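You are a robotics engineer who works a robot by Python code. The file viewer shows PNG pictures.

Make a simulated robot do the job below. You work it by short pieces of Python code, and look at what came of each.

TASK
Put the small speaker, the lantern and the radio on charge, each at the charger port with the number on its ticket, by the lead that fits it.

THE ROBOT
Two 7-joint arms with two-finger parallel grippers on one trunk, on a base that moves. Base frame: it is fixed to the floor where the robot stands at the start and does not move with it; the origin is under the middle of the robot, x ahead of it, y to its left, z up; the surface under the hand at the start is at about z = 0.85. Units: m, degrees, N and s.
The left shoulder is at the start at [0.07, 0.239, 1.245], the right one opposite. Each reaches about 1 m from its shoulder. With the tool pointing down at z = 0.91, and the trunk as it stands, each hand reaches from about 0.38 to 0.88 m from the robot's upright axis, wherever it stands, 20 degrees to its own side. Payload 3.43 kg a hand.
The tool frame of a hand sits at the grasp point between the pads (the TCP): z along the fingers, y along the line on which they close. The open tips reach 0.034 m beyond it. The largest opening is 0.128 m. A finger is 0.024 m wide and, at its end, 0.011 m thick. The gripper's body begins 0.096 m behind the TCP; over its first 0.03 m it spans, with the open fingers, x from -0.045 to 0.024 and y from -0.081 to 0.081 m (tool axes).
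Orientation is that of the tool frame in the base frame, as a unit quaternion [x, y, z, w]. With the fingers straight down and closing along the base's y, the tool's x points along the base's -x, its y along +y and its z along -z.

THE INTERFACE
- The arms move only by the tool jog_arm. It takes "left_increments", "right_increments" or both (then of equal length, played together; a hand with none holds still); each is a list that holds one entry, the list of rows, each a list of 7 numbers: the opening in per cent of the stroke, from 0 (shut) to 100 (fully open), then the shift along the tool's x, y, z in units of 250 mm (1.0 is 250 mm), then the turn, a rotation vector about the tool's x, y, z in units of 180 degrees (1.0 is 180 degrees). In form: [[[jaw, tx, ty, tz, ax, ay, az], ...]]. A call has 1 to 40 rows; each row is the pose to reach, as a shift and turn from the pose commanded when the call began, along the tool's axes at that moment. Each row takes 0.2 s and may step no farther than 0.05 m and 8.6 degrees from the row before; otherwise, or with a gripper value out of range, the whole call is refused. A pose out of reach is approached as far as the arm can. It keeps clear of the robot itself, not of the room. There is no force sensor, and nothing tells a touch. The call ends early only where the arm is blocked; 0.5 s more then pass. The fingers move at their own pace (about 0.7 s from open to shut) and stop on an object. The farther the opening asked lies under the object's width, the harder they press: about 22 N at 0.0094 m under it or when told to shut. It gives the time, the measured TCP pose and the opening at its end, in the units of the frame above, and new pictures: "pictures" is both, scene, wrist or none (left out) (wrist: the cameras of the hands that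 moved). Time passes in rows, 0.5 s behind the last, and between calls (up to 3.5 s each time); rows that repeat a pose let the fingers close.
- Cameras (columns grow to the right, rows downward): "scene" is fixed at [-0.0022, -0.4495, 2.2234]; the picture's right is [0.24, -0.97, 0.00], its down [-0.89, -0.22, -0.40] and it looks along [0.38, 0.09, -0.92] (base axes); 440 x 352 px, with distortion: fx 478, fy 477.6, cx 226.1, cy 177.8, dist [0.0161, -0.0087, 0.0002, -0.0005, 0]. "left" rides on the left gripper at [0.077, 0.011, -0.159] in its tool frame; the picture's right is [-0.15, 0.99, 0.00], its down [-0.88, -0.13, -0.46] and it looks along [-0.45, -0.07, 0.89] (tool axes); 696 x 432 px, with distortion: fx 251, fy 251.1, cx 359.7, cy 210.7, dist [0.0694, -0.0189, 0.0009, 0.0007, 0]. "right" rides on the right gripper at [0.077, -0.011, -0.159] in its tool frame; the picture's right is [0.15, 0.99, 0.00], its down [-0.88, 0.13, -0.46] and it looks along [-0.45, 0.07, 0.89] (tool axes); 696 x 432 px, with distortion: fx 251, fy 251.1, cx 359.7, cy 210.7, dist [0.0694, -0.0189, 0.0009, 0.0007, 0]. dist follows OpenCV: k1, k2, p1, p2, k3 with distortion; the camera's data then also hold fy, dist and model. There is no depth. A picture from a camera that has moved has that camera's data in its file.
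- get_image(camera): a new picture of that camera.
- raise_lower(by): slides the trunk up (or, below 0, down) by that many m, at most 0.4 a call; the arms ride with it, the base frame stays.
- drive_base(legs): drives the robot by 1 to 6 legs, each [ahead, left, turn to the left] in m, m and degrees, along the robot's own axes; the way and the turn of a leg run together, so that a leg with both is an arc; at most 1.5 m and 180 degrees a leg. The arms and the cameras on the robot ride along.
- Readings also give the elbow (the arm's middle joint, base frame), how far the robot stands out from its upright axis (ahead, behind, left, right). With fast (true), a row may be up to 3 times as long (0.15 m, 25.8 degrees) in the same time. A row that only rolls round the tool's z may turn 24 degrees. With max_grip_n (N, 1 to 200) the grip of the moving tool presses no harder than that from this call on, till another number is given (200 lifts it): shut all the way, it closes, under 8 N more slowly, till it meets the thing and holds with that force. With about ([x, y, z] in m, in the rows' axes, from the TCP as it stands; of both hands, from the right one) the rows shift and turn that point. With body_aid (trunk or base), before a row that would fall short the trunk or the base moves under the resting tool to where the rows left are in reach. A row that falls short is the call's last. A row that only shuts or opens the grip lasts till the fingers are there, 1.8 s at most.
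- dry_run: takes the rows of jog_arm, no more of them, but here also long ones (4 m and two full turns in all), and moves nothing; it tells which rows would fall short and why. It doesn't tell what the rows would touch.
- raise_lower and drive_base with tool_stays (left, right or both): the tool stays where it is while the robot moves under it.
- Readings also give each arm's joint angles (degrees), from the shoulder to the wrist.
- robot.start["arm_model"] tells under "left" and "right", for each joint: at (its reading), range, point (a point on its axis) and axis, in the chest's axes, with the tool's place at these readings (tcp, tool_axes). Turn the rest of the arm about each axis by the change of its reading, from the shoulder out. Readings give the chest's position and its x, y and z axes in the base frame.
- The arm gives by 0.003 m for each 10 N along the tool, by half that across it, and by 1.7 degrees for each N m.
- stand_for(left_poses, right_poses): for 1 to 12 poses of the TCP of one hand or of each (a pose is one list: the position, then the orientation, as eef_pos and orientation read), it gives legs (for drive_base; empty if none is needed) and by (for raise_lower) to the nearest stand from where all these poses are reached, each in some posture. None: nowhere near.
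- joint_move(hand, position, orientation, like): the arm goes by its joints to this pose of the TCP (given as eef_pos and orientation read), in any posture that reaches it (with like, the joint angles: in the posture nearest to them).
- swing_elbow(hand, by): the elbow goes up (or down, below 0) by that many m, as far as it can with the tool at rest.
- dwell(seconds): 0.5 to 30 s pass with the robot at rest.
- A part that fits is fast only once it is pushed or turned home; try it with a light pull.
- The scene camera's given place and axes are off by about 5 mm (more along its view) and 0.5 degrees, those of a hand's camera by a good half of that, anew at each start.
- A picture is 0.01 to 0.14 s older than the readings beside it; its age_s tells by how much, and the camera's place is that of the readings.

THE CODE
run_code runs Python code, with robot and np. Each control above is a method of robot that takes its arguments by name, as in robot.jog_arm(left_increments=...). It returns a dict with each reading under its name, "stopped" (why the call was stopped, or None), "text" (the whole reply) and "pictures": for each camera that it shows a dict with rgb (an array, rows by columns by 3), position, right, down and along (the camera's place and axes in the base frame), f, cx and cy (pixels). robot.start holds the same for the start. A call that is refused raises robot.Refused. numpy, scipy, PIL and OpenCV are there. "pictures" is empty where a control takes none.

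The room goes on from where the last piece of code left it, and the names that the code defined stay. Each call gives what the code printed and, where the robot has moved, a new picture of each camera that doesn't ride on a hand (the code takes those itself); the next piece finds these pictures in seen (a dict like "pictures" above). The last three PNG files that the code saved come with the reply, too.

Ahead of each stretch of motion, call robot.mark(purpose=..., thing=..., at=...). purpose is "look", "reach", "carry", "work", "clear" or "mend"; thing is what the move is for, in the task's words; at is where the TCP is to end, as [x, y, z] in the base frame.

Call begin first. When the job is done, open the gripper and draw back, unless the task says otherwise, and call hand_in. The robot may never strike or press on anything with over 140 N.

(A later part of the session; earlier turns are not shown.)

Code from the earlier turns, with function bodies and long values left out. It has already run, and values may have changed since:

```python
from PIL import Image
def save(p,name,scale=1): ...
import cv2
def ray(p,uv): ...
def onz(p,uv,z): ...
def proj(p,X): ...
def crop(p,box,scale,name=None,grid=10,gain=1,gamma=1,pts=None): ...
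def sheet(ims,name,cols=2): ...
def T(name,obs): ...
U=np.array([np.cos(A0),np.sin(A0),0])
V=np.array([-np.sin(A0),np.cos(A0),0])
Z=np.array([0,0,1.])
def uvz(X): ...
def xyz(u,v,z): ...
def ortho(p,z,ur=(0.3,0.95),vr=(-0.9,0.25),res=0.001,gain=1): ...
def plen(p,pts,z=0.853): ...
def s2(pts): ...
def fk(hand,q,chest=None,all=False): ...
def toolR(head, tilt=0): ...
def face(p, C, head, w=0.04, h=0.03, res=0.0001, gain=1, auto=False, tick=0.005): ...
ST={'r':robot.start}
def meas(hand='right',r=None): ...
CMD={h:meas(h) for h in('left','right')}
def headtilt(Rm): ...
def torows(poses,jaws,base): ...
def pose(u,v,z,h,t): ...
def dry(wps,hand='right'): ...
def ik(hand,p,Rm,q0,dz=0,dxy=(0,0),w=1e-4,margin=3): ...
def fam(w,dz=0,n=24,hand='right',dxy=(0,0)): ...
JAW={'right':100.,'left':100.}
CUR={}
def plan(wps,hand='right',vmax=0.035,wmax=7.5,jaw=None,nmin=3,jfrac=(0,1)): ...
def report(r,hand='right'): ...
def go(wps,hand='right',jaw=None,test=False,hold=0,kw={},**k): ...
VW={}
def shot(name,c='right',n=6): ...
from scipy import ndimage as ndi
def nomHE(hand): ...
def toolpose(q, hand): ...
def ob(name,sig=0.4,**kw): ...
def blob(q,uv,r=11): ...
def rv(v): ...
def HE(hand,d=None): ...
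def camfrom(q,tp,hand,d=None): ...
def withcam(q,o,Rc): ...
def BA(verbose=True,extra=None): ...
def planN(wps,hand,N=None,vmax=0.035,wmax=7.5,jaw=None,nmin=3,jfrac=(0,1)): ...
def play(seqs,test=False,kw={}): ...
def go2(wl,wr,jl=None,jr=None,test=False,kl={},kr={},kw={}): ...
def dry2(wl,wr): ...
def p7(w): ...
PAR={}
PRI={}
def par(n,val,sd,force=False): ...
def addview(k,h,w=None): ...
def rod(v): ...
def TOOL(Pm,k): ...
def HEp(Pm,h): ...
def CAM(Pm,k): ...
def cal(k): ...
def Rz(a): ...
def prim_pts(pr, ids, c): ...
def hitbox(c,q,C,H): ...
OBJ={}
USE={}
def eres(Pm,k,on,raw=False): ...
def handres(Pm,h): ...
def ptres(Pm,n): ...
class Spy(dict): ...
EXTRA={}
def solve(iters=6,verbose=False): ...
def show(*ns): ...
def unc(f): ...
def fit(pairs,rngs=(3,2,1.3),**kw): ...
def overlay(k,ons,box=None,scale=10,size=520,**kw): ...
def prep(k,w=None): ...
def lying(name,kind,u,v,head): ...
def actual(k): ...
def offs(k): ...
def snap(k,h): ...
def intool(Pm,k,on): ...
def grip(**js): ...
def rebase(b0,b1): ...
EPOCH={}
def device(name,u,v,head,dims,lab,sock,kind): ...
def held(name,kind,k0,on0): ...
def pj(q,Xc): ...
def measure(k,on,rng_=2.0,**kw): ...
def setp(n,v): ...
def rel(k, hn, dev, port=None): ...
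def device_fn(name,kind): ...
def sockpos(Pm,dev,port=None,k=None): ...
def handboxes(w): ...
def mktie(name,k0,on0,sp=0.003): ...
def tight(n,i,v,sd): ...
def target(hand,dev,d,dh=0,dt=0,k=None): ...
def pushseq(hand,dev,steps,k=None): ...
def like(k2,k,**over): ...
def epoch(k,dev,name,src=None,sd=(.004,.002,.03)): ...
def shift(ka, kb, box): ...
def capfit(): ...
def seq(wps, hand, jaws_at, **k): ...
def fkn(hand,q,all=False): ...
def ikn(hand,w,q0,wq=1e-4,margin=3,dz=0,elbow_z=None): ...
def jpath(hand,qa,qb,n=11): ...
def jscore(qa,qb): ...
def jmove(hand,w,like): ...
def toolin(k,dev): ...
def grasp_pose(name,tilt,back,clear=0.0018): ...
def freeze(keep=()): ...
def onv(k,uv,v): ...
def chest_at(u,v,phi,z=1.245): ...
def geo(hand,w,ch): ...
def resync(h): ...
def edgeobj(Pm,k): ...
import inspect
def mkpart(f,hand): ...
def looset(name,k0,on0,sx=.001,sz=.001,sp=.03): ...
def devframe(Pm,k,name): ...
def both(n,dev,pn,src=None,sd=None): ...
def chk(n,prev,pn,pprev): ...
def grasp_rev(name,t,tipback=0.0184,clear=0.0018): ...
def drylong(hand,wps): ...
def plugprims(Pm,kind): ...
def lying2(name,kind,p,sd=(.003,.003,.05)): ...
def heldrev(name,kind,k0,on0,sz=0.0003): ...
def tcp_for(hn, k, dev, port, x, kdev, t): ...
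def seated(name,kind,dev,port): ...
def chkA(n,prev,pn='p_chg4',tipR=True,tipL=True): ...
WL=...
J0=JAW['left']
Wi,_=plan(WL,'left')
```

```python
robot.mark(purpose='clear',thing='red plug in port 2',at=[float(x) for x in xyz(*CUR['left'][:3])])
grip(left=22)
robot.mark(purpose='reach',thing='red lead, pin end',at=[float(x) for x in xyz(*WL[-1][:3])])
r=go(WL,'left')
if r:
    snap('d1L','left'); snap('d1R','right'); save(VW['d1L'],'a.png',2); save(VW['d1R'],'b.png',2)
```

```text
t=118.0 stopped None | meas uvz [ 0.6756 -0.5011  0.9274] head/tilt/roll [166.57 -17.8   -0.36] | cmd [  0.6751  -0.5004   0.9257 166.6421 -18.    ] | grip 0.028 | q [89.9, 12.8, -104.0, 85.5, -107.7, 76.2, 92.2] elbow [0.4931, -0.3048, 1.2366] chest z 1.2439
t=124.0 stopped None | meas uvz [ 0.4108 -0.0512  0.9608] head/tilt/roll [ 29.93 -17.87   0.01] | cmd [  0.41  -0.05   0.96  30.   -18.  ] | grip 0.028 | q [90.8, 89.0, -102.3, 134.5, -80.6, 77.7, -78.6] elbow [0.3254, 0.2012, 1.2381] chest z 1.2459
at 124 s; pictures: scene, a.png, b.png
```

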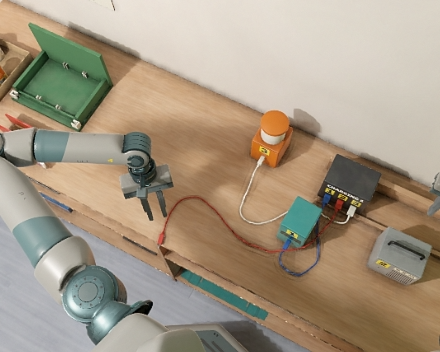

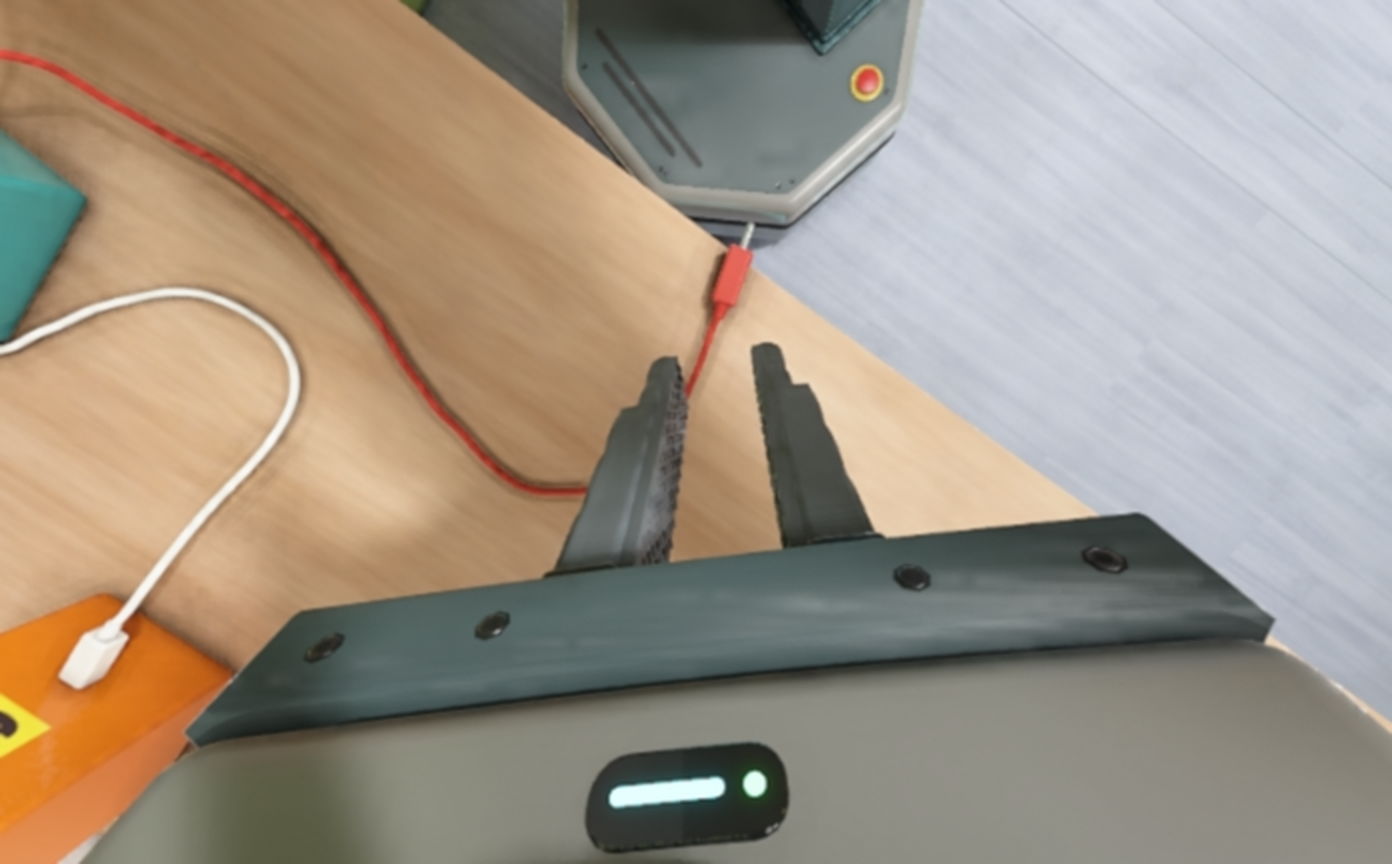

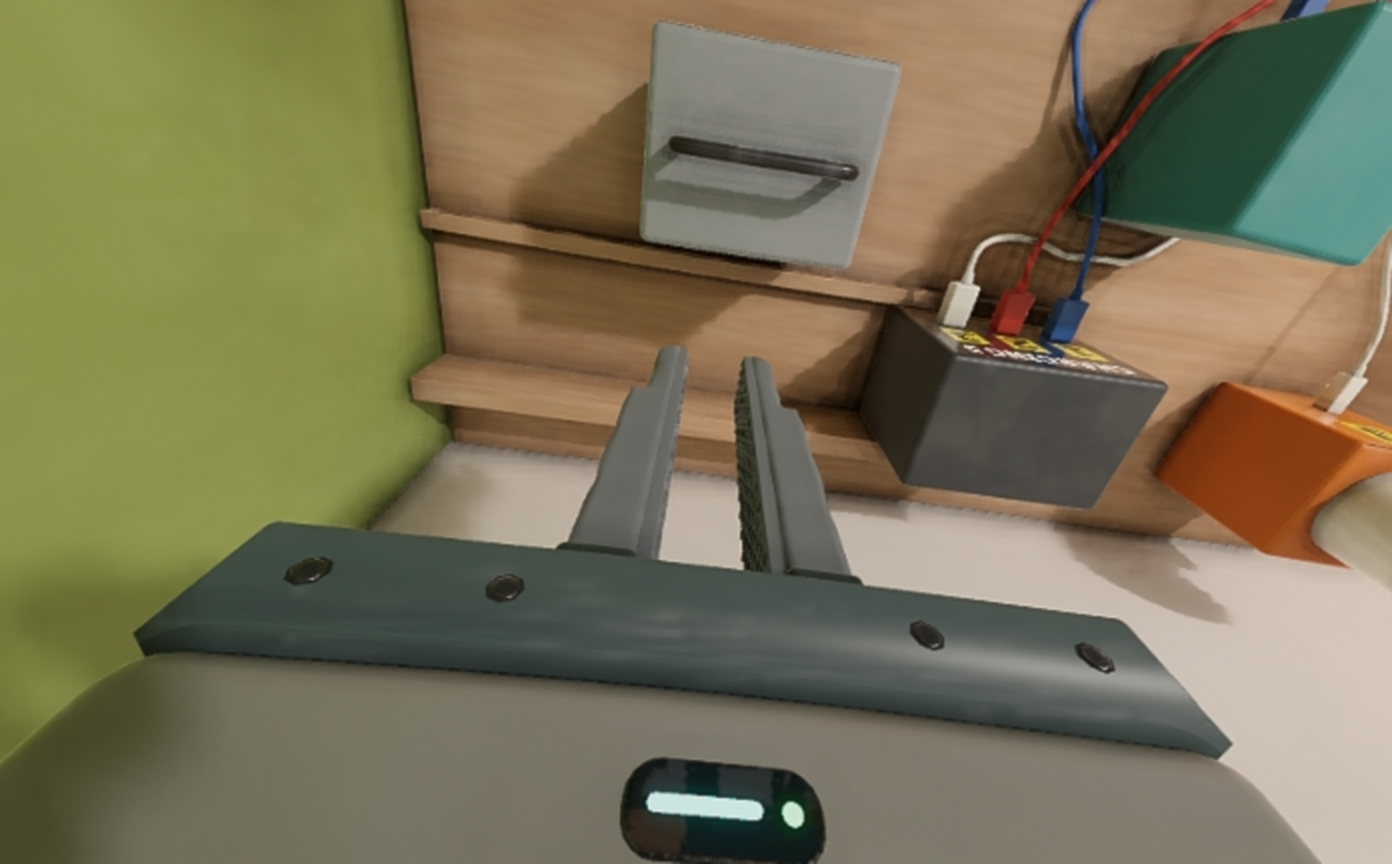

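```python
q=cal('d1L'); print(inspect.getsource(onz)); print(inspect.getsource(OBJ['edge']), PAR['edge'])
A=uvz(onz(q,(370.3,124),0.859)); B=uvz(onz(q,(362.5,152),0.859)); print(A,B)
hd=np.degrees(np.arctan2(A[1]-B[1],A[0]-B[0]))-14; print(hd)
par('dJr',PAR['dJ'],[.0003,.001,.0001,.001,.0002,.0002],True)
lying2('rD2','Jr',[A[0],A[1],np.radians(hd%360)],(.01,.01,.2))
EPOCH['d1L','lan']='p_lanF'; EPOCH['d1L','spk']='p_spkF'
sheet([overlay('d1L',['rD2','edge'],(335,100,400,170),10),overlay('d1L',['spk','lan','edge'],(0,0,696,432),1)],'c.png')
```

```text
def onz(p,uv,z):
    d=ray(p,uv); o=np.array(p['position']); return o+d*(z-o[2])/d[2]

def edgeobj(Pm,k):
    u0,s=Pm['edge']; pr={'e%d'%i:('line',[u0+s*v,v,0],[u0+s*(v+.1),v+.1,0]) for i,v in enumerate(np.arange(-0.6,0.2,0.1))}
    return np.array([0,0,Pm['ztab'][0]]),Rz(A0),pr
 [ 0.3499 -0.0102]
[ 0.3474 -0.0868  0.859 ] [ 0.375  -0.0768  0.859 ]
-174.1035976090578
at 124 s; pictures: c.png
```

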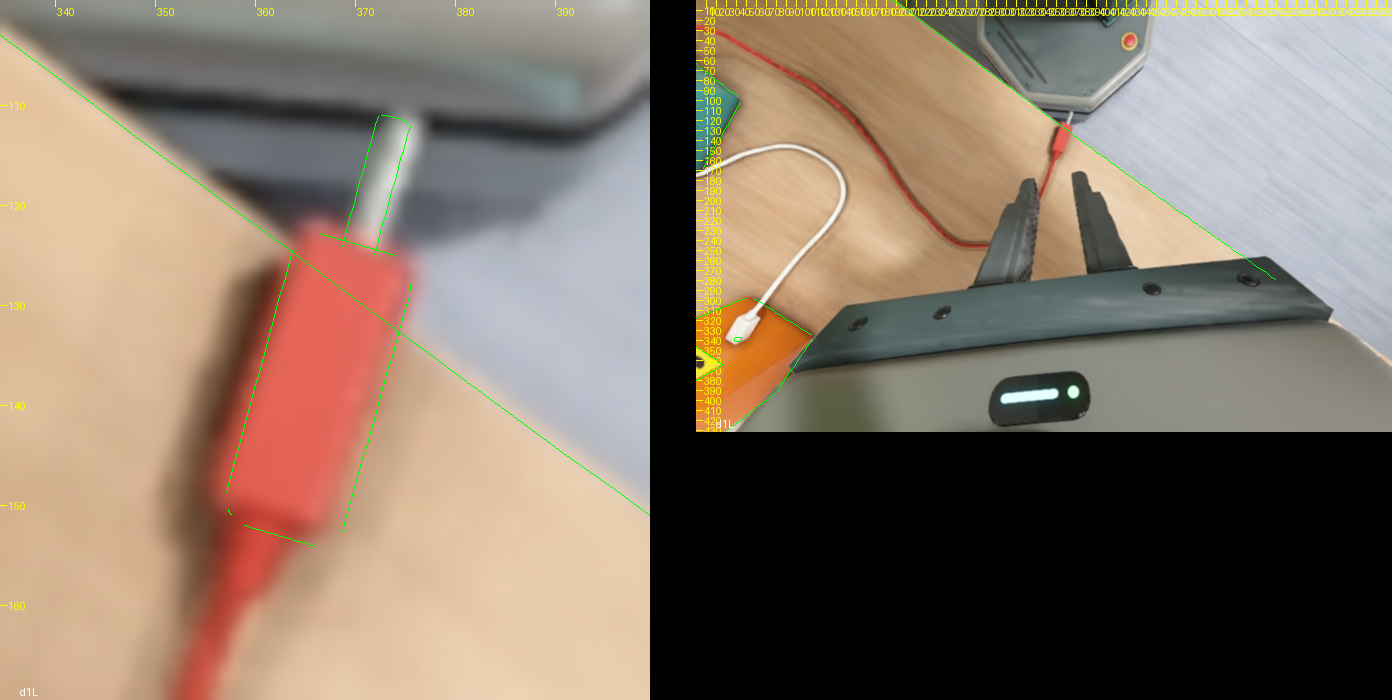

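```python
USE['d1L','rD2']=((),()); USE['d1L','edge']=((),()); USE['d1L','spk']=(('sock','lab'),()); USE['d1L','lan']=(('sock',),())
fit([('d1L','rD2'),('d1L','edge'),('d1L','spk'),('d1L','lan')],rngs=(3,2,1.3))
print(PAR['p_rD2'],np.degrees(PAR['p_rD2'][2]),PAR['dJr'],PAR['dp_d1L'],np.round(offs('d1L')*[1e3,1e3,1e3,1,1],2))
gD=grasp_rev('rD2',20); print(gD,geo('left',gD,ST['r']))
sheet([overlay('d1L',['rD2','edge'],(335,100,400,170),10),overlay('d1L',['spk','lan','edge'],(0,0,696,432),1)],'c.png')
CD=[tuple(gD),(0.385,-0.078,0.925,gD[3],-20),(0.41,-0.16,0.94,35,-20),(0.42,-0.30,0.95,75,-20),(0.41,-0.45,0.955,105,-20),(0.43,-0.60,0.945,135,-20),(0.47,-0.665,0.93,160,-20),(0.505,-0.672,0.925,167.2,-20),(0.55,-0.671,0.925,167.2,-20)]
for w in CD: print(np.round(geo('left',w,ST['r']),3))
drylong('left',CD)
```

```text
cost 5238.9 n 15010 iters 1
{('d1L', 'rD2'): (55, 0.12), ('d1L', 'edge'): (102, 0.08), ('d1L', 'spk'): (39, 0.19), ('d1L', 'lan'): (9, 0.41)}
[ 0.3473 -0.0874  3.1675] 181.48320838485537 [0.0301 0.013  0.0121 0.0128 0.0034 0.0035] [ 0.0004 -0.001  -0.0005  0.0001 -0.0003 -0.0003] [ 0.65 -1.29  0.43 -0.11  0.14]
[  0.3762  -0.0794   0.887    1.4832 -20.    ] (np.float64(0.365612416764989), np.float64(73.98967584117742), np.float64(-0.39513075264362124))
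[ 0.366 73.99  -0.395]
[ 0.362 75.041 -0.394]
[ 0.352 68.914 -0.434]
[ 0.321 48.737 -0.525]
[ 0.36  19.601 -0.557]
[ 0.498 -3.767 -0.549]
[  0.599 -14.326  -0.556]
[  0.631 -15.514  -0.558]
[  0.653 -14.594  -0.556]
every row is in reach
at 124 s; pictures: scene, c.png
```

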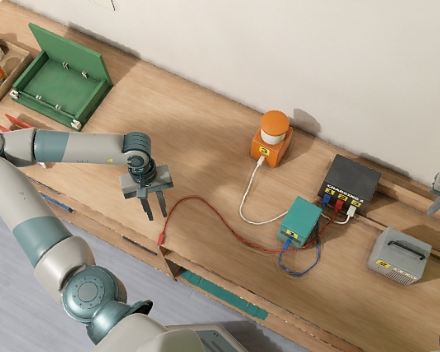

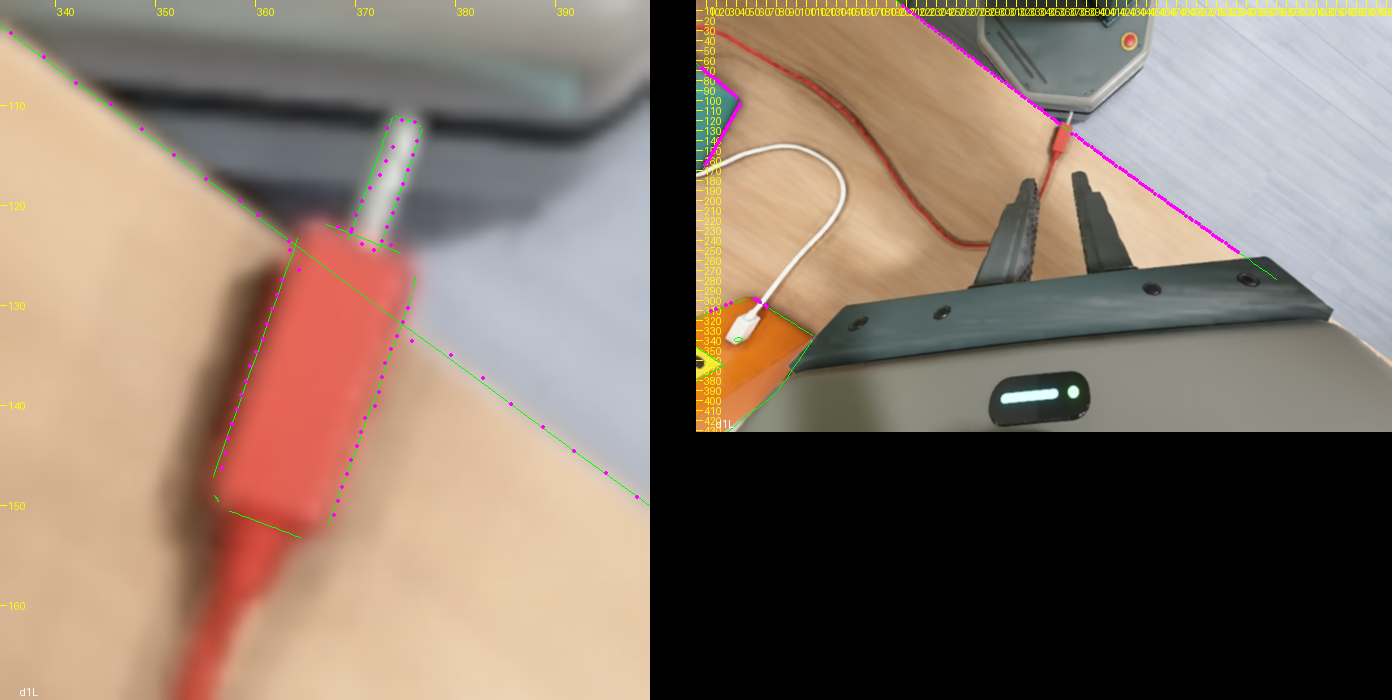

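```python
def pose(u,v,z,h,t,ro=0.):
    a=np.radians(h); return xyz(u,v,z),rod(np.array([np.cos(a),np.sin(a),0])*np.radians(ro))@toolR(h,t)
print(uvz(pose(0,0,0,-13,0,25)[1][:,2]))
def dry2(wl,wr):
    n=max(len(wl),len(wr)); wl=list(wl)+[wl[-1]]*(n-len(wl)); wr=list(wr)+[wr[-1]]*(n-len(wr))
    d=robot.dry_run(left_increments=[torows([pose(*w) for w in wl],[0]*n,CMD['left'])],right_increments=[torows([pose(*w) for w in wr],[16]*n,CMD['right'])]); return d['text']
for t in(18,24):
    L=[(0.41,-0.16,0.94,35,-t),(0.43,-0.30,0.95,75,-t),(0.41,-0.45,0.955,105,-t),(0.43,-0.60,0.945,135,-t),(0.47,-0.665,0.93,160,-t),(0.505,-0.672,0.925,167.2,-t),(0.553-0.034*np.sin(np.radians(t))+0.008,-0.671,0.925,167.2,-t)]
    for tr,ro in[(0,0),(-10,0),(-5,15),(-5,25),(0,25),(-10,25),(-5,35)]:
        wr=(0.692,-0.672-0.034*np.sin(np.radians(ro)),0.925,-13,tr,ro)
        print(t,tr,ro,np.round(geo('right',wr,ST['r']),3),dry2(L,[(0.705,-0.69,1.0,-13,tr/2,ro/2),wr])[:230])
```

```text
[-0.0074  0.4226 -0.9063]
18 0 0 [ 0.7   13.535 -0.794] every row is in reach
18 -10 0 [ 0.741  5.279 -0.737] left hand would fall short: row 5, 6, 7 (row 5: the arm would meet the other arm; short by 0.005 m and 1.0 degrees; another posture of the arm reaches the last pose; with body_aid the robot looks for a place from which the rows ar
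18 -5 15 [ 0.733 12.634 -0.787] every row is in reach
18 -5 25 [ 0.746 12.813 -0.788] right hand would fall short: row 2, 3, 4, 5, 6, 7 (row 2: joint 7 at its end (1 is at the shoulder); short by 0.022 m and 4.0 degrees; another posture of the arm reaches the last pose; with body_aid the robot looks for a place fro
18 0 25 [ 0.726 17.846 -0.821] every row is in reach
18 -10 25 [ 0.766  4.239 -0.729] right hand would fall short: row 2, 3, 4, 5, 6, 7 (row 2: joint 7 at its end (1 is at the shoulder); short by 0.052 m and 9.0 degrees; another posture of the arm reaches the last pose; with body_aid the robot looks for a place fro
18 -5 35 [ 0.761 10.266 -0.771] right hand would fall short: row 2, 3, 4, 5, 6, 7 (row 2: joint 7 at its end (1 is at the shoulder); short by 0.053 m and 13.0 degrees; another posture of the arm reaches the last pose; with body_aid the robot looks for a place fr
24 0 0 [ 0.7   13.535 -0.794] every row is in reach
24 -10 0 [ 0.741  5.279 -0.737] left hand would fall short: row 6, 7 (row 6: the arm would meet the other arm; short by 0.036 m and 7.0 degrees; another posture of the arm reaches the last pose; with body_aid the robot looks for a place from which the rows are i
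24 -5 15 [ 0.733 12.634 -0.787] every row is in reach
24 -5 25 [ 0.746 12.813 -0.788] right hand would fall short: row 2, 3, 4, 5, 6, 7 (row 2: joint 7 at its end (1 is at the shoulder); short by 0.022 m and 4.0 degrees; another posture of the arm reaches the last pose; with body_aid the robot looks for a place fro
24 0 25 [ 0.726 17.846 -0.821] every row is in reach
24 -10 25 [ 0.766  4.239 -0.729] right hand would fall short: row 2, 3, 4, 5, 6, 7 (row 2: joint 7 at its end (1 is at the shoulder); short by 0.052 m and 9.0 degrees; another posture of the arm reaches the last pose; with body_aid the robot looks for a place fro
24 -5 35 [ 0.761 10.266 -0.771] right hand would fall short: row 2, 3, 4, 5, 6, 7 (row 2: joint 7 at its end (1 is at the shoulder); short by 0.053 m and 13.0 degrees; another posture of the arm reaches the last pose; with body_aid the robot looks for a place fr
at 124 s; pictures: scene
```

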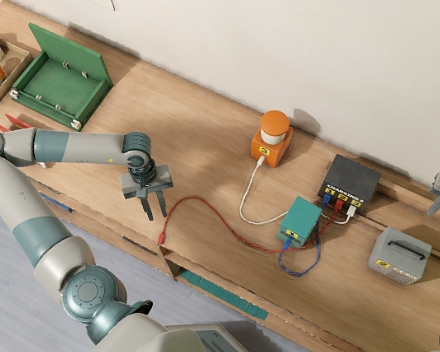

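```python
def segd(a,b,c,d):
    s=np.linspace(0,1,21); P=a+np.outer(s,b-a); Q=c+np.outer(s,d-c); return np.linalg.norm(P[:,None]-Q[None],axis=2).min()
def caps(hand,q):
    p,Rm,pts=fkn(hand,q,True); cam=p+Rm@np.array([0.08,0.011 if hand=='left' else -0.011,-0.168])
    return {'upper':(pts[1],pts[3],.055),'fore':(pts[3],pts[5],.05),'wrist':(pts[5],p-0.13*Rm[:,2],.055),'body':(p-0.125*Rm[:,2]-0.055*Rm[:,1],p-0.125*Rm[:,2]+0.055*Rm[:,1],.04),'cam':(cam,cam,.033)}
def clear2(qL,qR):
    A,B=caps('left',qL),caps('right',qR); o=[(round(segd(a[0],a[1],b[0],b[1])-a[2]-b[2],3),na,nb) for na,a in A.items() for nb,b in B.items()]; return [(float(x),a,b) for x,a,b in sorted(o)[:3]]
qR0=np.array(ST['r']['right_joint angles']); print(qR0,uvz(ST['r']['right_elbow']))
for x in(0.515,0.55):
  qL,e=ikn('left',(x,-0.671,0.925,167.2,-18),[90,-12,-105,80,-105,76,110],elbow_z=1.24); print('left',x,np.round(qL),round(e,4))
  for h,tr,ro in[(-13,0,0),(-13,-3,18),(-13,0,20),(-13,0,25),(7,0,18),(-13,4,20)]:
    wr=(0.692,-0.672-0.034*np.sin(np.radians(ro)),0.925,h,tr,ro)
    for ez in(1.2,1.28):
        qR,e=ikn('right',wr,qR0,elbow_z=ez); print('  ',h,tr,ro,ez,np.round(qR),round(e,4),np.round(uvz(fkn('right',qR,True)[2][3]),3),clear2(qL,qR))
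```

```text
[  98.7   18.7  -91.4   52.8  -84.2   95.8 -161.1] [ 0.3736 -0.7974  1.3095]
left 0.515 [  90.  -12. -107.   78. -104.   79.  110.] 0.0
   -13 0 0 1.2 [  84.   18.  -92.   59.  -93.   84. -154.] 0.0 [ 0.379 -0.793  1.2  ] [(-0.007, 'wrist', 'fore'), (-0.002, 'fore', 'fore'), (-0.001, 'cam', 'fore')]
   -13 0 0 1.28 [  97.   14. -124.   59.  -66.   67. -157.] 0.0 [ 0.391 -0.771  1.28 ] [(0.009, 'cam', 'cam'), (0.017, 'wrist', 'fore'), (0.022, 'fore', 'fore')]
   -13 -3 18 1.2 [  79.   19.  -81.   48.  -83.   86. -169.] 0.0012 [ 0.37  -0.801  1.174] [(0.014, 'wrist', 'fore'), (0.019, 'fore', 'fore'), (0.025, 'cam', 'fore')]
   -13 -3 18 1.28 [  82.   20.  -89.   48.  -76.   83. -169.] 0.0024 [ 0.371 -0.804  1.19 ] [(0.018, 'wrist', 'fore'), (0.023, 'fore', 'fore'), (0.029, 'cam', 'fore')]
   -13 0 20 1.2 [  82.   22.  -89.   51.  -75.   79. -169.] 0.0003 [ 0.362 -0.819  1.188] [(0.029, 'wrist', 'fore'), (0.034, 'fore', 'fore'), (0.036, 'cam', 'fore')]
   -13 0 20 1.28 [  83.   22.  -94.   52.  -71.   77. -169.] 0.0016 [ 0.363 -0.82   1.198] [(0.031, 'wrist', 'fore'), (0.036, 'fore', 'fore'), (0.039, 'cam', 'cam')]
   -13 0 25 1.2 [  74.   22.  -69.   51.  -87.   86. -169.] 0.0056 [ 0.352 -0.819  1.144] [(0.031, 'wrist', 'fore'), (0.036, 'body', 'fore'), (0.036, 'fore', 'fore')]
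   -13 0 25 1.28 [  76.   23.  -74.   51.  -83.   84. -169.] 0.006 [ 0.352 -0.822  1.154] [(0.033, 'wrist', 'fore'), (0.038, 'fore', 'fore'), (0.04, 'cam', 'fore')]
   7 0 18 1.2 [  79.   23.  -81.   62.  -90.   84. -169.] 0.0451 [ 0.353 -0.828  1.172] [(0.014, 'cam', 'fore'), (0.016, 'cam', 'cam'), (0.016, 'wrist', 'fore')]
   7 0 18 1.28 [  79.   23.  -82.   62.  -89.   83. -169.] 0.0452 [ 0.353 -0.828  1.174] [(0.014, 'cam', 'fore'), (0.016, 'cam', 'cam'), (0.016, 'wrist', 'fore')]
   -13 4 20 1.2 [  84.   25.  -94.   57.  -72.   72. -166.] 0.0 [ 0.351 -0.838  1.2  ] [(0.034, 'cam', 'cam'), (0.039, 'wrist', 'fore'), (0.041, 'cam', 'fore')]
   -13 4 20 1.28 [  89.   24. -108.   58.  -61.   66. -169.] 0.0006 [ 0.357 -0.834  1.232] [(0.033, 'cam', 'cam'), (0.043, 'wrist', 'fore'), (0.045, 'cam', 'fore')]
left 0.55 [  91.  -12. -107.   73. -102.   78.  104.] 0.0
   -13 0 0 1.2 [  84.   18.  -92.   59.  -93.   84. -154.] 0.0 [ 0.379 -0.793  1.2  ] [(-0.025, 'cam', 'cam'), (-0.02, 'wrist', 'fore'), (-0.015, 'fore', 'fore')]
   -13 0 0 1.28 [  97.   14. -124.   59.  -66.   67. -157.] 0.0 [ 0.391 -0.771  1.28 ] [(-0.025, 'cam', 'cam'), (0.001, 'wrist', 'fore'), (0.006, 'fore', 'fore')]
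   -13 -3 18 1.2 [  79.   19.  -81.   48.  -83.   86. -169.] 0.0012 [ 0.37  -0.801  1.174] [(0.009, 'wrist', 'fore'), (0.014, 'fore', 'fore'), (0.017, 'cam', 'cam')]
   -13 -3 18 1.28 [  82.   20.  -89.   48.  -76.   83. -169.] 0.0024 [ 0.371 -0.804  1.19 ] [(0.012, 'wrist', 'fore'), (0.016, 'cam', 'cam'), (0.017, 'fore', 'fore')]
   -13 0 20 1.2 [  82.   22.  -89.   51.  -75.   79. -169.] 0.0003 [ 0.362 -0.819  1.188] [(0.02, 'cam', 'cam'), (0.023, 'wrist', 'fore'), (0.028, 'fore', 'fore')]
   -13 0 20 1.28 [  83.   22.  -94.   52.  -71.   77. -169.] 0.0016 [ 0.363 -0.82   1.198] [(0.019, 'cam', 'cam'), (0.024, 'wrist', 'fore'), (0.029, 'fore', 'fore')]
   -13 0 25 1.2 [  74.   22.  -69.   51.  -87.   86. -169.] 0.0056 [ 0.352 -0.819  1.144] [(0.027, 'wrist', 'fore'), (0.03, 'cam', 'cam'), (0.032, 'fore', 'fore')]
   -13 0 25 1.28 [  76.   23.  -74.   51.  -83.   84. -169.] 0.006 [ 0.352 -0.822  1.154] [(0.029, 'wrist', 'fore'), (0.03, 'cam', 'cam'), (0.034, 'body', 'cam')]
   7 0 18 1.2 [  79.   23.  -81.   62.  -90.   84. -169.] 0.0451 [ 0.353 -0.828  1.172] [(-0.004, 'cam', 'cam'), (0.004, 'cam', 'fore'), (0.005, 'wrist', 'fore')]
   7 0 18 1.28 [  79.   23.  -82.   62.  -89.   83. -169.] 0.0452 [ 0.353 -0.828  1.174] [(-0.004, 'cam', 'cam'), (0.005, 'cam', 'fore'), (0.005, 'wrist', 'fore')]
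   -13 4 20 1.2 [  84.   25.  -94.   57.  -72.   72. -166.] 0.0 [ 0.351 -0.838  1.2  ] [(0.017, 'cam', 'cam'), (0.024, 'body', 'cam'), (0.031, 'wrist', 'fore')]
   -13 4 20 1.28 [  89.   24. -108.   58.  -61.   66. -169.] 0.0006 [ 0.357 -0.834  1.232] [(0.016, 'cam', 'cam'), (0.023, 'body', 'cam'), (0.033, 'wrist', 'fore')]
at 124 s; pictures: none, as the robot has not moved
```

```python
gD=grasp_rev('rD2',21); print(gD)
w=gD+[-0.0003,0.0006,0.0006,0,0]
WD=[(0.386,-0.0755,0.92,5,-20.5),tuple(w)]
robot.mark(purpose='reach',thing='red lead, pin end',at=[float(x) for x in xyz(*w[:3])])
r=go(WD,'left',jaw=20,vmax=0.025)
if r:
    snap('d2L','left'); EPOCH['d2L','lan']='p_lanF'; EPOCH['d2L','spk']='p_spkF'
    USE['d2L','rD2']=((),()); USE['d2L','edge']=((),('rD2',))
    fit([('d2L','rD2'),('d2L','edge')],rngs=(3,2,1.3))
    print(PAR['p_rD2'],PAR['dJr'],np.round(offs('d2L')*[1e3,1e3,1e3,1,1],2),actual('d2L'),grasp_rev('rD2',21),intool(PAR,'d2L','rD2')*1e3,PAR['dp_d2L'])
    sheet([overlay('d2L',['rD2','edge'],(325,135,395,215),9),overlay('d2L',['spk','lan','edge'],(0,0,696,432),1)],'c.png')
```

```text
[  0.3768  -0.0793   0.887    1.4832 -21.    ]
t=126.1 stopped None | meas uvz [ 0.3766 -0.0768  0.8883] head/tilt/roll [  1.42 -20.98  -0.09] | cmd [  0.3765  -0.0787   0.8876   1.4832 -21.    ] | grip 0.0263 | q [82.4, 78.6, -109.0, 134.2, -88.6, 73.8, -97.4] elbow [0.3799, 0.1535, 1.2234] chest z 1.2489
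cost 5332.1 n 15201 iters 4
{('d2L', 'rD2'): (65, 0.32), ('d2L', 'edge'): (126, 0.11)}
[ 0.3478 -0.087   3.1729] [0.0299 0.0124 0.0121 0.0137 0.0031 0.0035] [1.01 1.52 1.01 0.01 0.08] [  0.3775  -0.0771   0.8886   1.4946 -20.9182  -0.1278] [  0.3772  -0.0787   0.8871   1.7917 -21.    ] [17.2976 -1.4885 42.3465] [ 0.0006 -0.0011  0.0006  0.0001 -0.0001  0.0008]
at 126 s; pictures: scene, c.png
```

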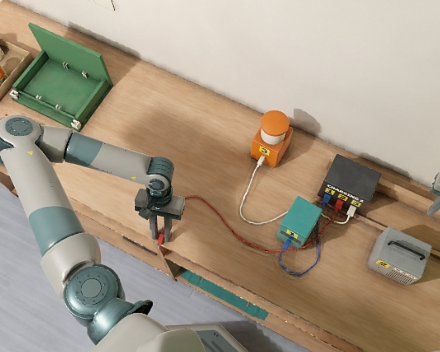

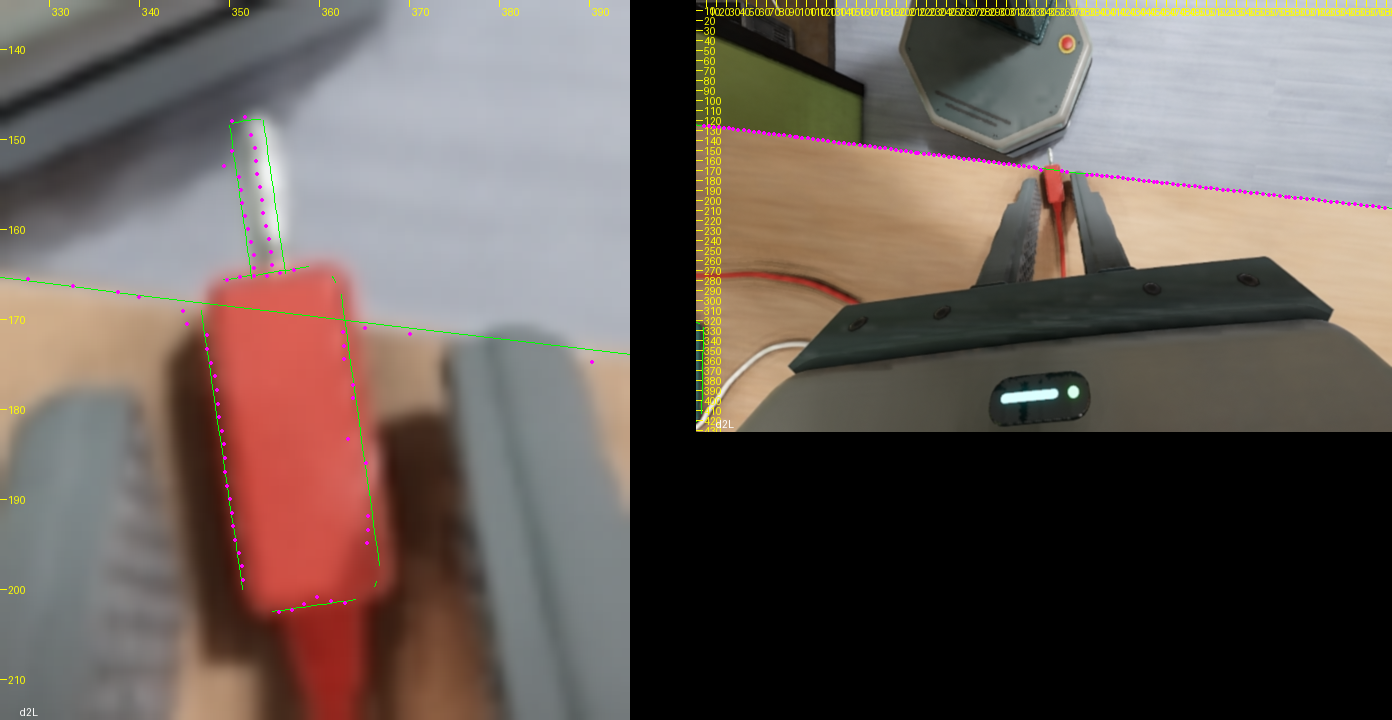

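```python
w=CUR['left'].copy(); w[2]-=0.0014
r=play({'left':(np.array([w,w,w,w]),np.array([20,20,20,0.]))})
snap('d3L','left')
PAR['dJr'][:]=PRI['dJr'][0]; PAR['dJr'][1]=0.0131; PRI['dJr'][1][4]=1e-6; PRI['dJr'][1][1]=0.0003
a=PAR['p_rD2'][2]; PAR['dp_d2L'][:3]+=0.0007*np.array([-np.sin(a),np.cos(a),0])
USE['d2L','edge']=(('e5',),()); 
fit([('d2L','rD2'),('d1L','rD2'),('d2L','edge')],rngs=(1.3,1.3))
lying2('rD3','Jr',PAR['p_rD2']); USE['d3L','edge']=(('e5',),()); USE['d3L','rD3']=((),())
print(PAR['p_rD2'],PAR['dJr'],actual('d2L'),intool(PAR,'d2L','rD2')*1e3,PAR['dp_d2L'])
for box in[(420,210,640,250),(100,170,290,260),(450,20,650,150),(348,146,368,200)]: print(box,shift('d2L','d3L',box))
sheet([overlay('d2L',['rD2','edge'],(325,135,395,215),9),overlay('d3L',['rD3','edge'],(325,135,395,215),9),crop(VW['d3L'],(325,135,395,215),9)],'c.png',3)
```

```text
t=127.2 stopped None | meas uvz [ 0.3768 -0.079   0.8876] head/tilt/roll [  1.44 -20.98  -0.2 ] | cmd [  0.3765  -0.0787   0.8862   1.4832 -21.    ] | grip 0.0121 | q [82.2, 78.6, -109.1, 134.1, -88.7, 73.6, -97.5] elbow [0.3799, 0.1535, 1.2234] chest z 1.2489
cost 5293.9 n 15195 iters 1
{('d2L', 'rD2'): (76, 0.2), ('d1L', 'rD2'): (57, 0.15), ('d2L', 'edge'): (107, 0.11)}
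[ 0.3476 -0.0869  3.1771] [0.0298 0.0132 0.0121 0.0137 0.0035 0.0035] [  0.3774  -0.0777   0.8878   1.4931 -20.9184  -0.1439] [17.5074 -0.8626 41.5461] [ 0.0005 -0.0016 -0.0002 -0.0002 -0.0001  0.0008]
(420, 210, 640, 250) (array([-1.78,  0.62], dtype=float32), 0.548)
(100, 170, 290, 260) (array([0.05, 0.77], dtype=float32), 0.998)
(450, 20, 650, 150) (array([1.32, 0.3 ], dtype=float32), 0.71)
(348, 146, 368, 200) (array([ 0.8 , -0.46], dtype=float32), 0.722)
at 127 s; pictures: scene, c.png
```

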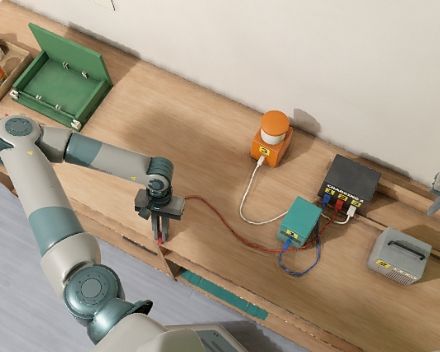

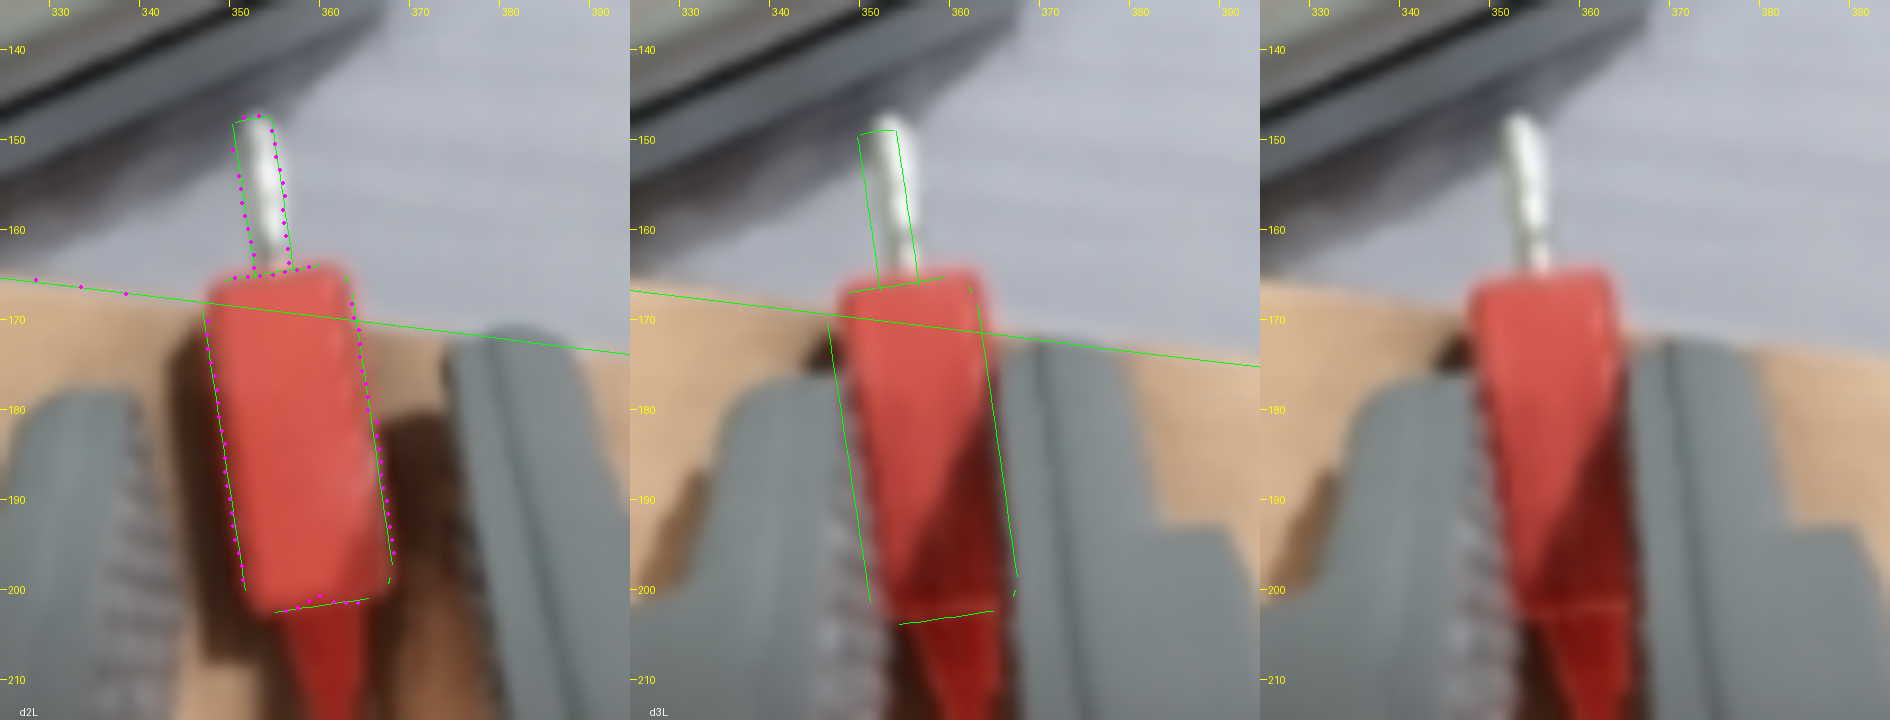

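```python
a=PAR['p_rD2'][2]; PAR['dp_d3L'][:3]+=0.001*np.array([-np.sin(a),np.cos(a),0])+0.001*np.array([np.cos(a),np.sin(a),0])*-1
USE['d3L','rD3']=((('tip',0),('tip',1)),())
fit([('d3L','edge')],rngs=(3,)); 
sheet([overlay('d3L',['rD3','edge'],(325,135,395,215),7)],'b.png')
def hp(k,ur,vr,res=0.0008):
    q=cal(k); us=np.arange(ur[1],ur[0],-res); vs=np.arange(vr[1],vr[0],-res)
    G=us[:,None,None]*U+vs[None,:,None]*V+PAR['ztab'][0]*Z
    uv=proj(q,G.reshape(-1,3)).reshape(len(us),len(vs),2).astype(np.float32)
    g=np.log(np.asarray(q['rgb'],np.float32).mean(2)+5); A=cv2.remap(g,uv[...,0],uv[...,1],cv2.INTER_CUBIC)
    return cv2.GaussianBlur(A,(0,0),1.2)-cv2.GaussianBlur(A,(0,0),6)
ims=[Image.fromarray(np.clip(128+hp(k,(0.34,0.62),(-0.40,0.22))*4000,0,255).astype(np.uint8)).convert('RGB') for k in('d1L','d2L','d3L','bD1')]
sheet(ims,'c.png')
```

```text
cost 5310.6 n 15302 iters 1
{('d3L', 'edge'): (107, 0.11)}
at 127 s; pictures: b.png, c.png
```

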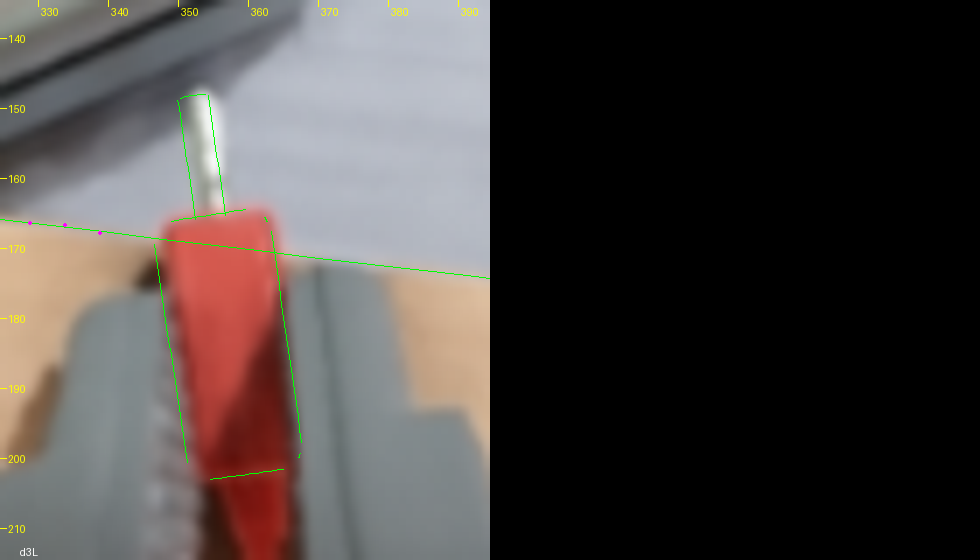

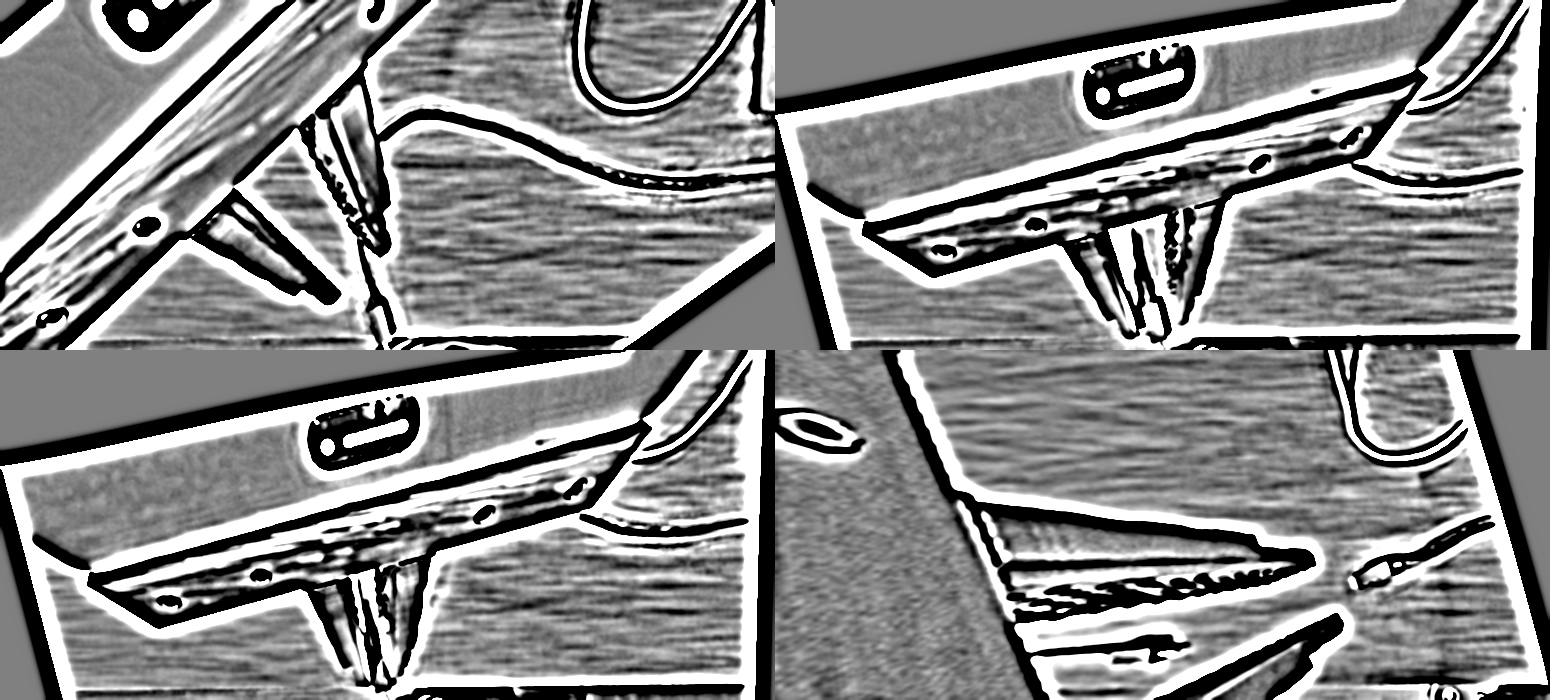

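```python
def texties(ka,kb,ur,vr,res=0.0008,hu=14,hv=24,ccmin=0.75):
    A,B=hp(ka,ur,vr,res),hp(kb,ur,vr,res); out=[]
    def bad(k,I):
        q=cal(k); us=np.arange(ur[1],ur[0],-res); vs=np.arange(vr[1],vr[0],-res); G=us[:,None,None]*U+vs[None,:,None]*V+PAR['ztab'][0]*Z
        uv=proj(q,G.reshape(-1,3)).reshape(len(us),len(vs),2).astype(np.float32); C=cv2.remap(np.asarray(q['rgb'],np.float32),uv[...,0],uv[...,1],cv2.INTER_LINEAR)
        wood=(C[...,0]>C[...,2]*1.2)&(C[...,0]<C[...,1]*1.6)&(C[...,0]>C[...,1]*1.1)
        return ndi.binary_dilation(~wood,iterations=9)|ndi.binary_dilation(np.abs(I)>0.045,iterations=3)
    M=bad(ka,A)|bad(kb,B)
    for y in range(hu+3,A.shape[0]-hu-3,hu):
        for x in range(hv+3,A.shape[1]-hv-3,hv):
            if M[y-hu:y+hu+1,x-hv:x+hv+1].any(): continue
            a=A[y-hu:y+hu+1,x-hv:x+hv+1].copy(); w=np.array([[1,0,x-hv],[0,1,y-hu]],np.float32)
            try: cc,w=cv2.findTransformECC(a,B,w,cv2.MOTION_TRANSLATION,(3,100,1e-6),None,1)
            except Exception: continue
            d=w[:,2]-[x-hv,y-hu]
            if cc<ccmin or abs(d[0])>4 or abs(d[1])>2.5: continue
            Xa=xyz(ur[1]-y*res,vr[1]-x*res,PAR['ztab'][0]); Xb=xyz(ur[1]-(y+d[1])*res,vr[1]-(x+d[0])*res,PAR['ztab'][0])
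            out.append((proj(cal(ka),Xa[None])[0],proj(cal(kb),Xb[None])[0],cc,uvz(Xa)[:2],d*res))
    if not out: print(ka,kb,'none'); return
    def dirs(k,P):
        q=cal(k); Rc=CAM(PAR,k)[1]; return np.array([Rc.T@ray(q,p) for p in P])
    da,db=dirs(ka,[o[0] for o in out]),dirs(kb,[o[1] for o in out]); s=np.array([np.sqrt((1-o[2]**2)/0.2)+0.3 for o in out])
    def f(Pm):
        X=[]
        for k,dd in((ka,da),(kb,db)):
            o,Rc=CAM(Pm,k); D=dd@Rc.T; X.append(o+D*((Pm['ztab'][0]-o[2])/D[:,2])[:,None])
        e=X[0]-X[1]; return np.r_[e@U/(0.00015*s),e@V/(0.0006*s)]
    EXTRA['tex_'+ka+kb]=f; print(ka,kb,len(out),'cc',np.round(np.median([o[2] for o in out]),2),'shift v,u mm',np.round(np.mean([o[4] for o in out],0)*1e3,2),'u range',np.round(np.ptp([o[3] for o in out],axis=0),3))
for ka,kb in[('d2L','d3L'),('d1L','d3L'),('d1L','d2L'),('bD1','d1L'),('bD1','d3L'),('s1L','d1L'),('s1L','d3L'),('s1R','d1L')]: texties(ka,kb,(0.345,0.72),(-0.42,0.22))
PAR['p_rD3'][:2]+=uvz(-0.0007*np.array([-np.sin(a),np.cos(a),0]))[:2]
solve(4,True)
fit([('d3L','rD3'),('d2L','rD2'),('d1L','rD2')],rngs=(2,1.3))
for k in('d1L','d2L','d3L'): print(k,actual(k),PAR['dp_'+k],unc(lambda Pm:1e3*TOOL(Pm,k)[0])[1])
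print({n:round(float(np.sqrt(np.mean(f(PAR)**2))),2) for n,f in EXTRA.items()})
print(PAR['dJr'],PAR['ztab'],intool(PAR,'d2L','rD2')*1e3,intool(PAR,'d3L','rD3')*1e3,np.degrees(PAR['p_rD3'][2]))
sheet([overlay('d2L',['rD2','edge'],(325,135,395,215),9),overlay('d3L',['rD3','edge'],(325,135,395,215),9)],'c.png')
```

```text
Traceback (most recent call last):
  File "code114", line 30, in <module>
    for ka,kb in[('d2L','d3L'),('d1L','d3L'),('d1L','d2L'),('bD1','d1L'),('bD1','d3L'),('s1L','d1L'),('s1L','d3L'),('s1R','d1L')]: texties(ka,kb,(0.345,0.72),(-0.42,0.22))
                                                                                                                                   ~~~~~~~^^^^^^^^^^^^^^^^^^^^^^^^^^^^^^^^^
  File "code114", line 23, in texties
    da,db=dirs(ka,[o[0] for o in out]),dirs(kb,[o[1] for o in out]); s=np.array([np.sqrt((1-o[2]**2)/0.2)+0.3 for o in out])
          ~~~~^^^^^^^^^^^^^^^^^^^^^^^^
  File "code114", line 22, in dirs
    q=cal(k); Rc=CAM(PAR,k)[1]; return np.array([Rc.T@ray(q,p) for p in P])
                                                      ~~~^^^^^
  File "code2", line 8, in ray
    x=cv2.undistortPoints(np.array([[uv]],float),Kmat(p),np.array(p['dist'],float))[0,0]
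      ~~~~~~~~~~~~~~~~~~~^^^^^^^^^^^^^^^^^^^^^^^^^^^^^^^^^^^^^^^^^^^^^^^^^^^^^^^^^^
cv2.error: OpenCV(4.12.0) /io/opencv/modules/calib3d/src/undistort.dispatch.cpp:538: error: (-215:Assertion failed) npoints >= 0 && src.isContinuous() && (depth == CV_32F || depth == CV_64F) in function 'undistortPoints'
at 127 s; pictures: none, as the robot has not moved
```

```python
src=inspect.getsource(texties).replace("proj(cal(ka),Xa[None])[0]","np.ravel(proj(cal(ka),Xa[None]))").replace("proj(cal(kb),Xb[None])[0]","np.ravel(proj(cal(kb),Xb[None]))")
exec(src)
for ka,kb in[('d2L','d3L'),('d1L','d3L'),('d1L','d2L'),('bD1','d1L'),('bD1','d3L'),('s1L','d1L'),('s1L','d3L'),('s1R','d1L')]: texties(ka,kb,(0.345,0.72),(-0.42,0.22))
a=PAR['p_rD2'][2]; PAR['p_rD3'][:2]+=uvz(-0.0007*np.array([-np.sin(a),np.cos(a),0]))[:2]
solve(4,True)
fit([('d3L','rD3'),('d2L','rD2'),('d1L','rD2')],rngs=(2,1.3))
for k in('d1L','d2L','d3L'): print(k,actual(k),PAR['dp_'+k],unc(lambda Pm:1e3*TOOL(Pm,k)[0])[1])
print({n:round(float(np.sqrt(np.mean(f(PAR)**2))),2) for n,f in EXTRA.items()})
print(PAR['dJr'],PAR['ztab'],intool(PAR,'d2L','rD2')*1e3,intool(PAR,'d3L','rD3')*1e3,np.degrees(PAR['p_rD3'][2]))
sheet([overlay('d2L',['rD2','edge'],(325,135,395,215),9),overlay('d3L',['rD3','edge'],(325,135,395,215),9)],'c.png')
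```

```text
d2L d3L 78 cc 0.99 shift v,u mm [-0.14 -0.13] u range [0.146 0.48 ]
d1L d3L 62 cc 0.98 shift v,u mm [-0.37 -0.14] u range [0.146 0.422]
d1L d2L 60 cc 0.98 shift v,u mm [-0.29  0.01] u range [0.146 0.422]
bD1 d1L 32 cc 0.92 shift v,u mm [ 2.21 -0.55] u range [0.235 0.23 ]
bD1 d3L 12 cc 0.87 shift v,u mm [ 1.86 -0.52] u range [0.123 0.077]
s1L d1L 42 cc 0.96 shift v,u mm [2.62 0.2 ] u range [0.258 0.211]
s1L d3L 14 cc 0.97 shift v,u mm [ 2.35 -0.1 ] u range [0.101 0.115]
s1R d1L 19 cc 0.92 shift v,u mm [ 2.87 -0.85] u range [0.146 0.192]
cost 5563.6 n 15940 iters 4
cost 5535.3 n 15963 iters 4
{('d3L', 'rD3'): (23, 0.22), ('d2L', 'rD2'): (76, 0.2), ('d1L', 'rD2'): (57, 0.14)}
d1L [  0.4103  -0.0494   0.9603  29.8904 -17.8894  -0.0318] [ 0.0006  0.0009 -0.0007 -0.0005 -0.     -0.0004] [0.177  0.1876 0.1767]
d2L [  0.3772  -0.0764   0.8878   1.4861 -20.905   -0.1584] [ 0.0006 -0.0003 -0.0002 -0.0004 -0.0003  0.0007] [0.1808 0.1833 0.166 ]
d3L [  0.3768  -0.0764   0.8867   1.5204 -20.9619  -0.2556] [ 0.0007  0.0008 -0.0008 -0.0015 -0.0001  0.0005] [0.181  0.186  0.1653]
{'tie_hwA': 0.83, 'tie_hwD': 0.54, 'tie_hbA': 0.2, 'tie_hbD': 0.41, 'tie_hrA': 0.19, 'tex_d2Ld3L': 0.35, 'tex_d1Ld3L': 0.57, 'tex_d1Ld2L': 0.59, 'tex_bD1d1L': 0.66, 'tex_bD1d3L': 0.8, 'tex_s1Ld1L': 0.61, 'tex_s1Ld3L': 0.46, 'tex_s1Rd1L': 0.57}
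[0.0297 0.0132 0.0121 0.0138 0.0035 0.0035] [0.8495] [17.4635 -0.7672 41.232 ] [17.5548 -0.5376 40.0935] 182.57704622312454
at 127 s; pictures: c.png
```

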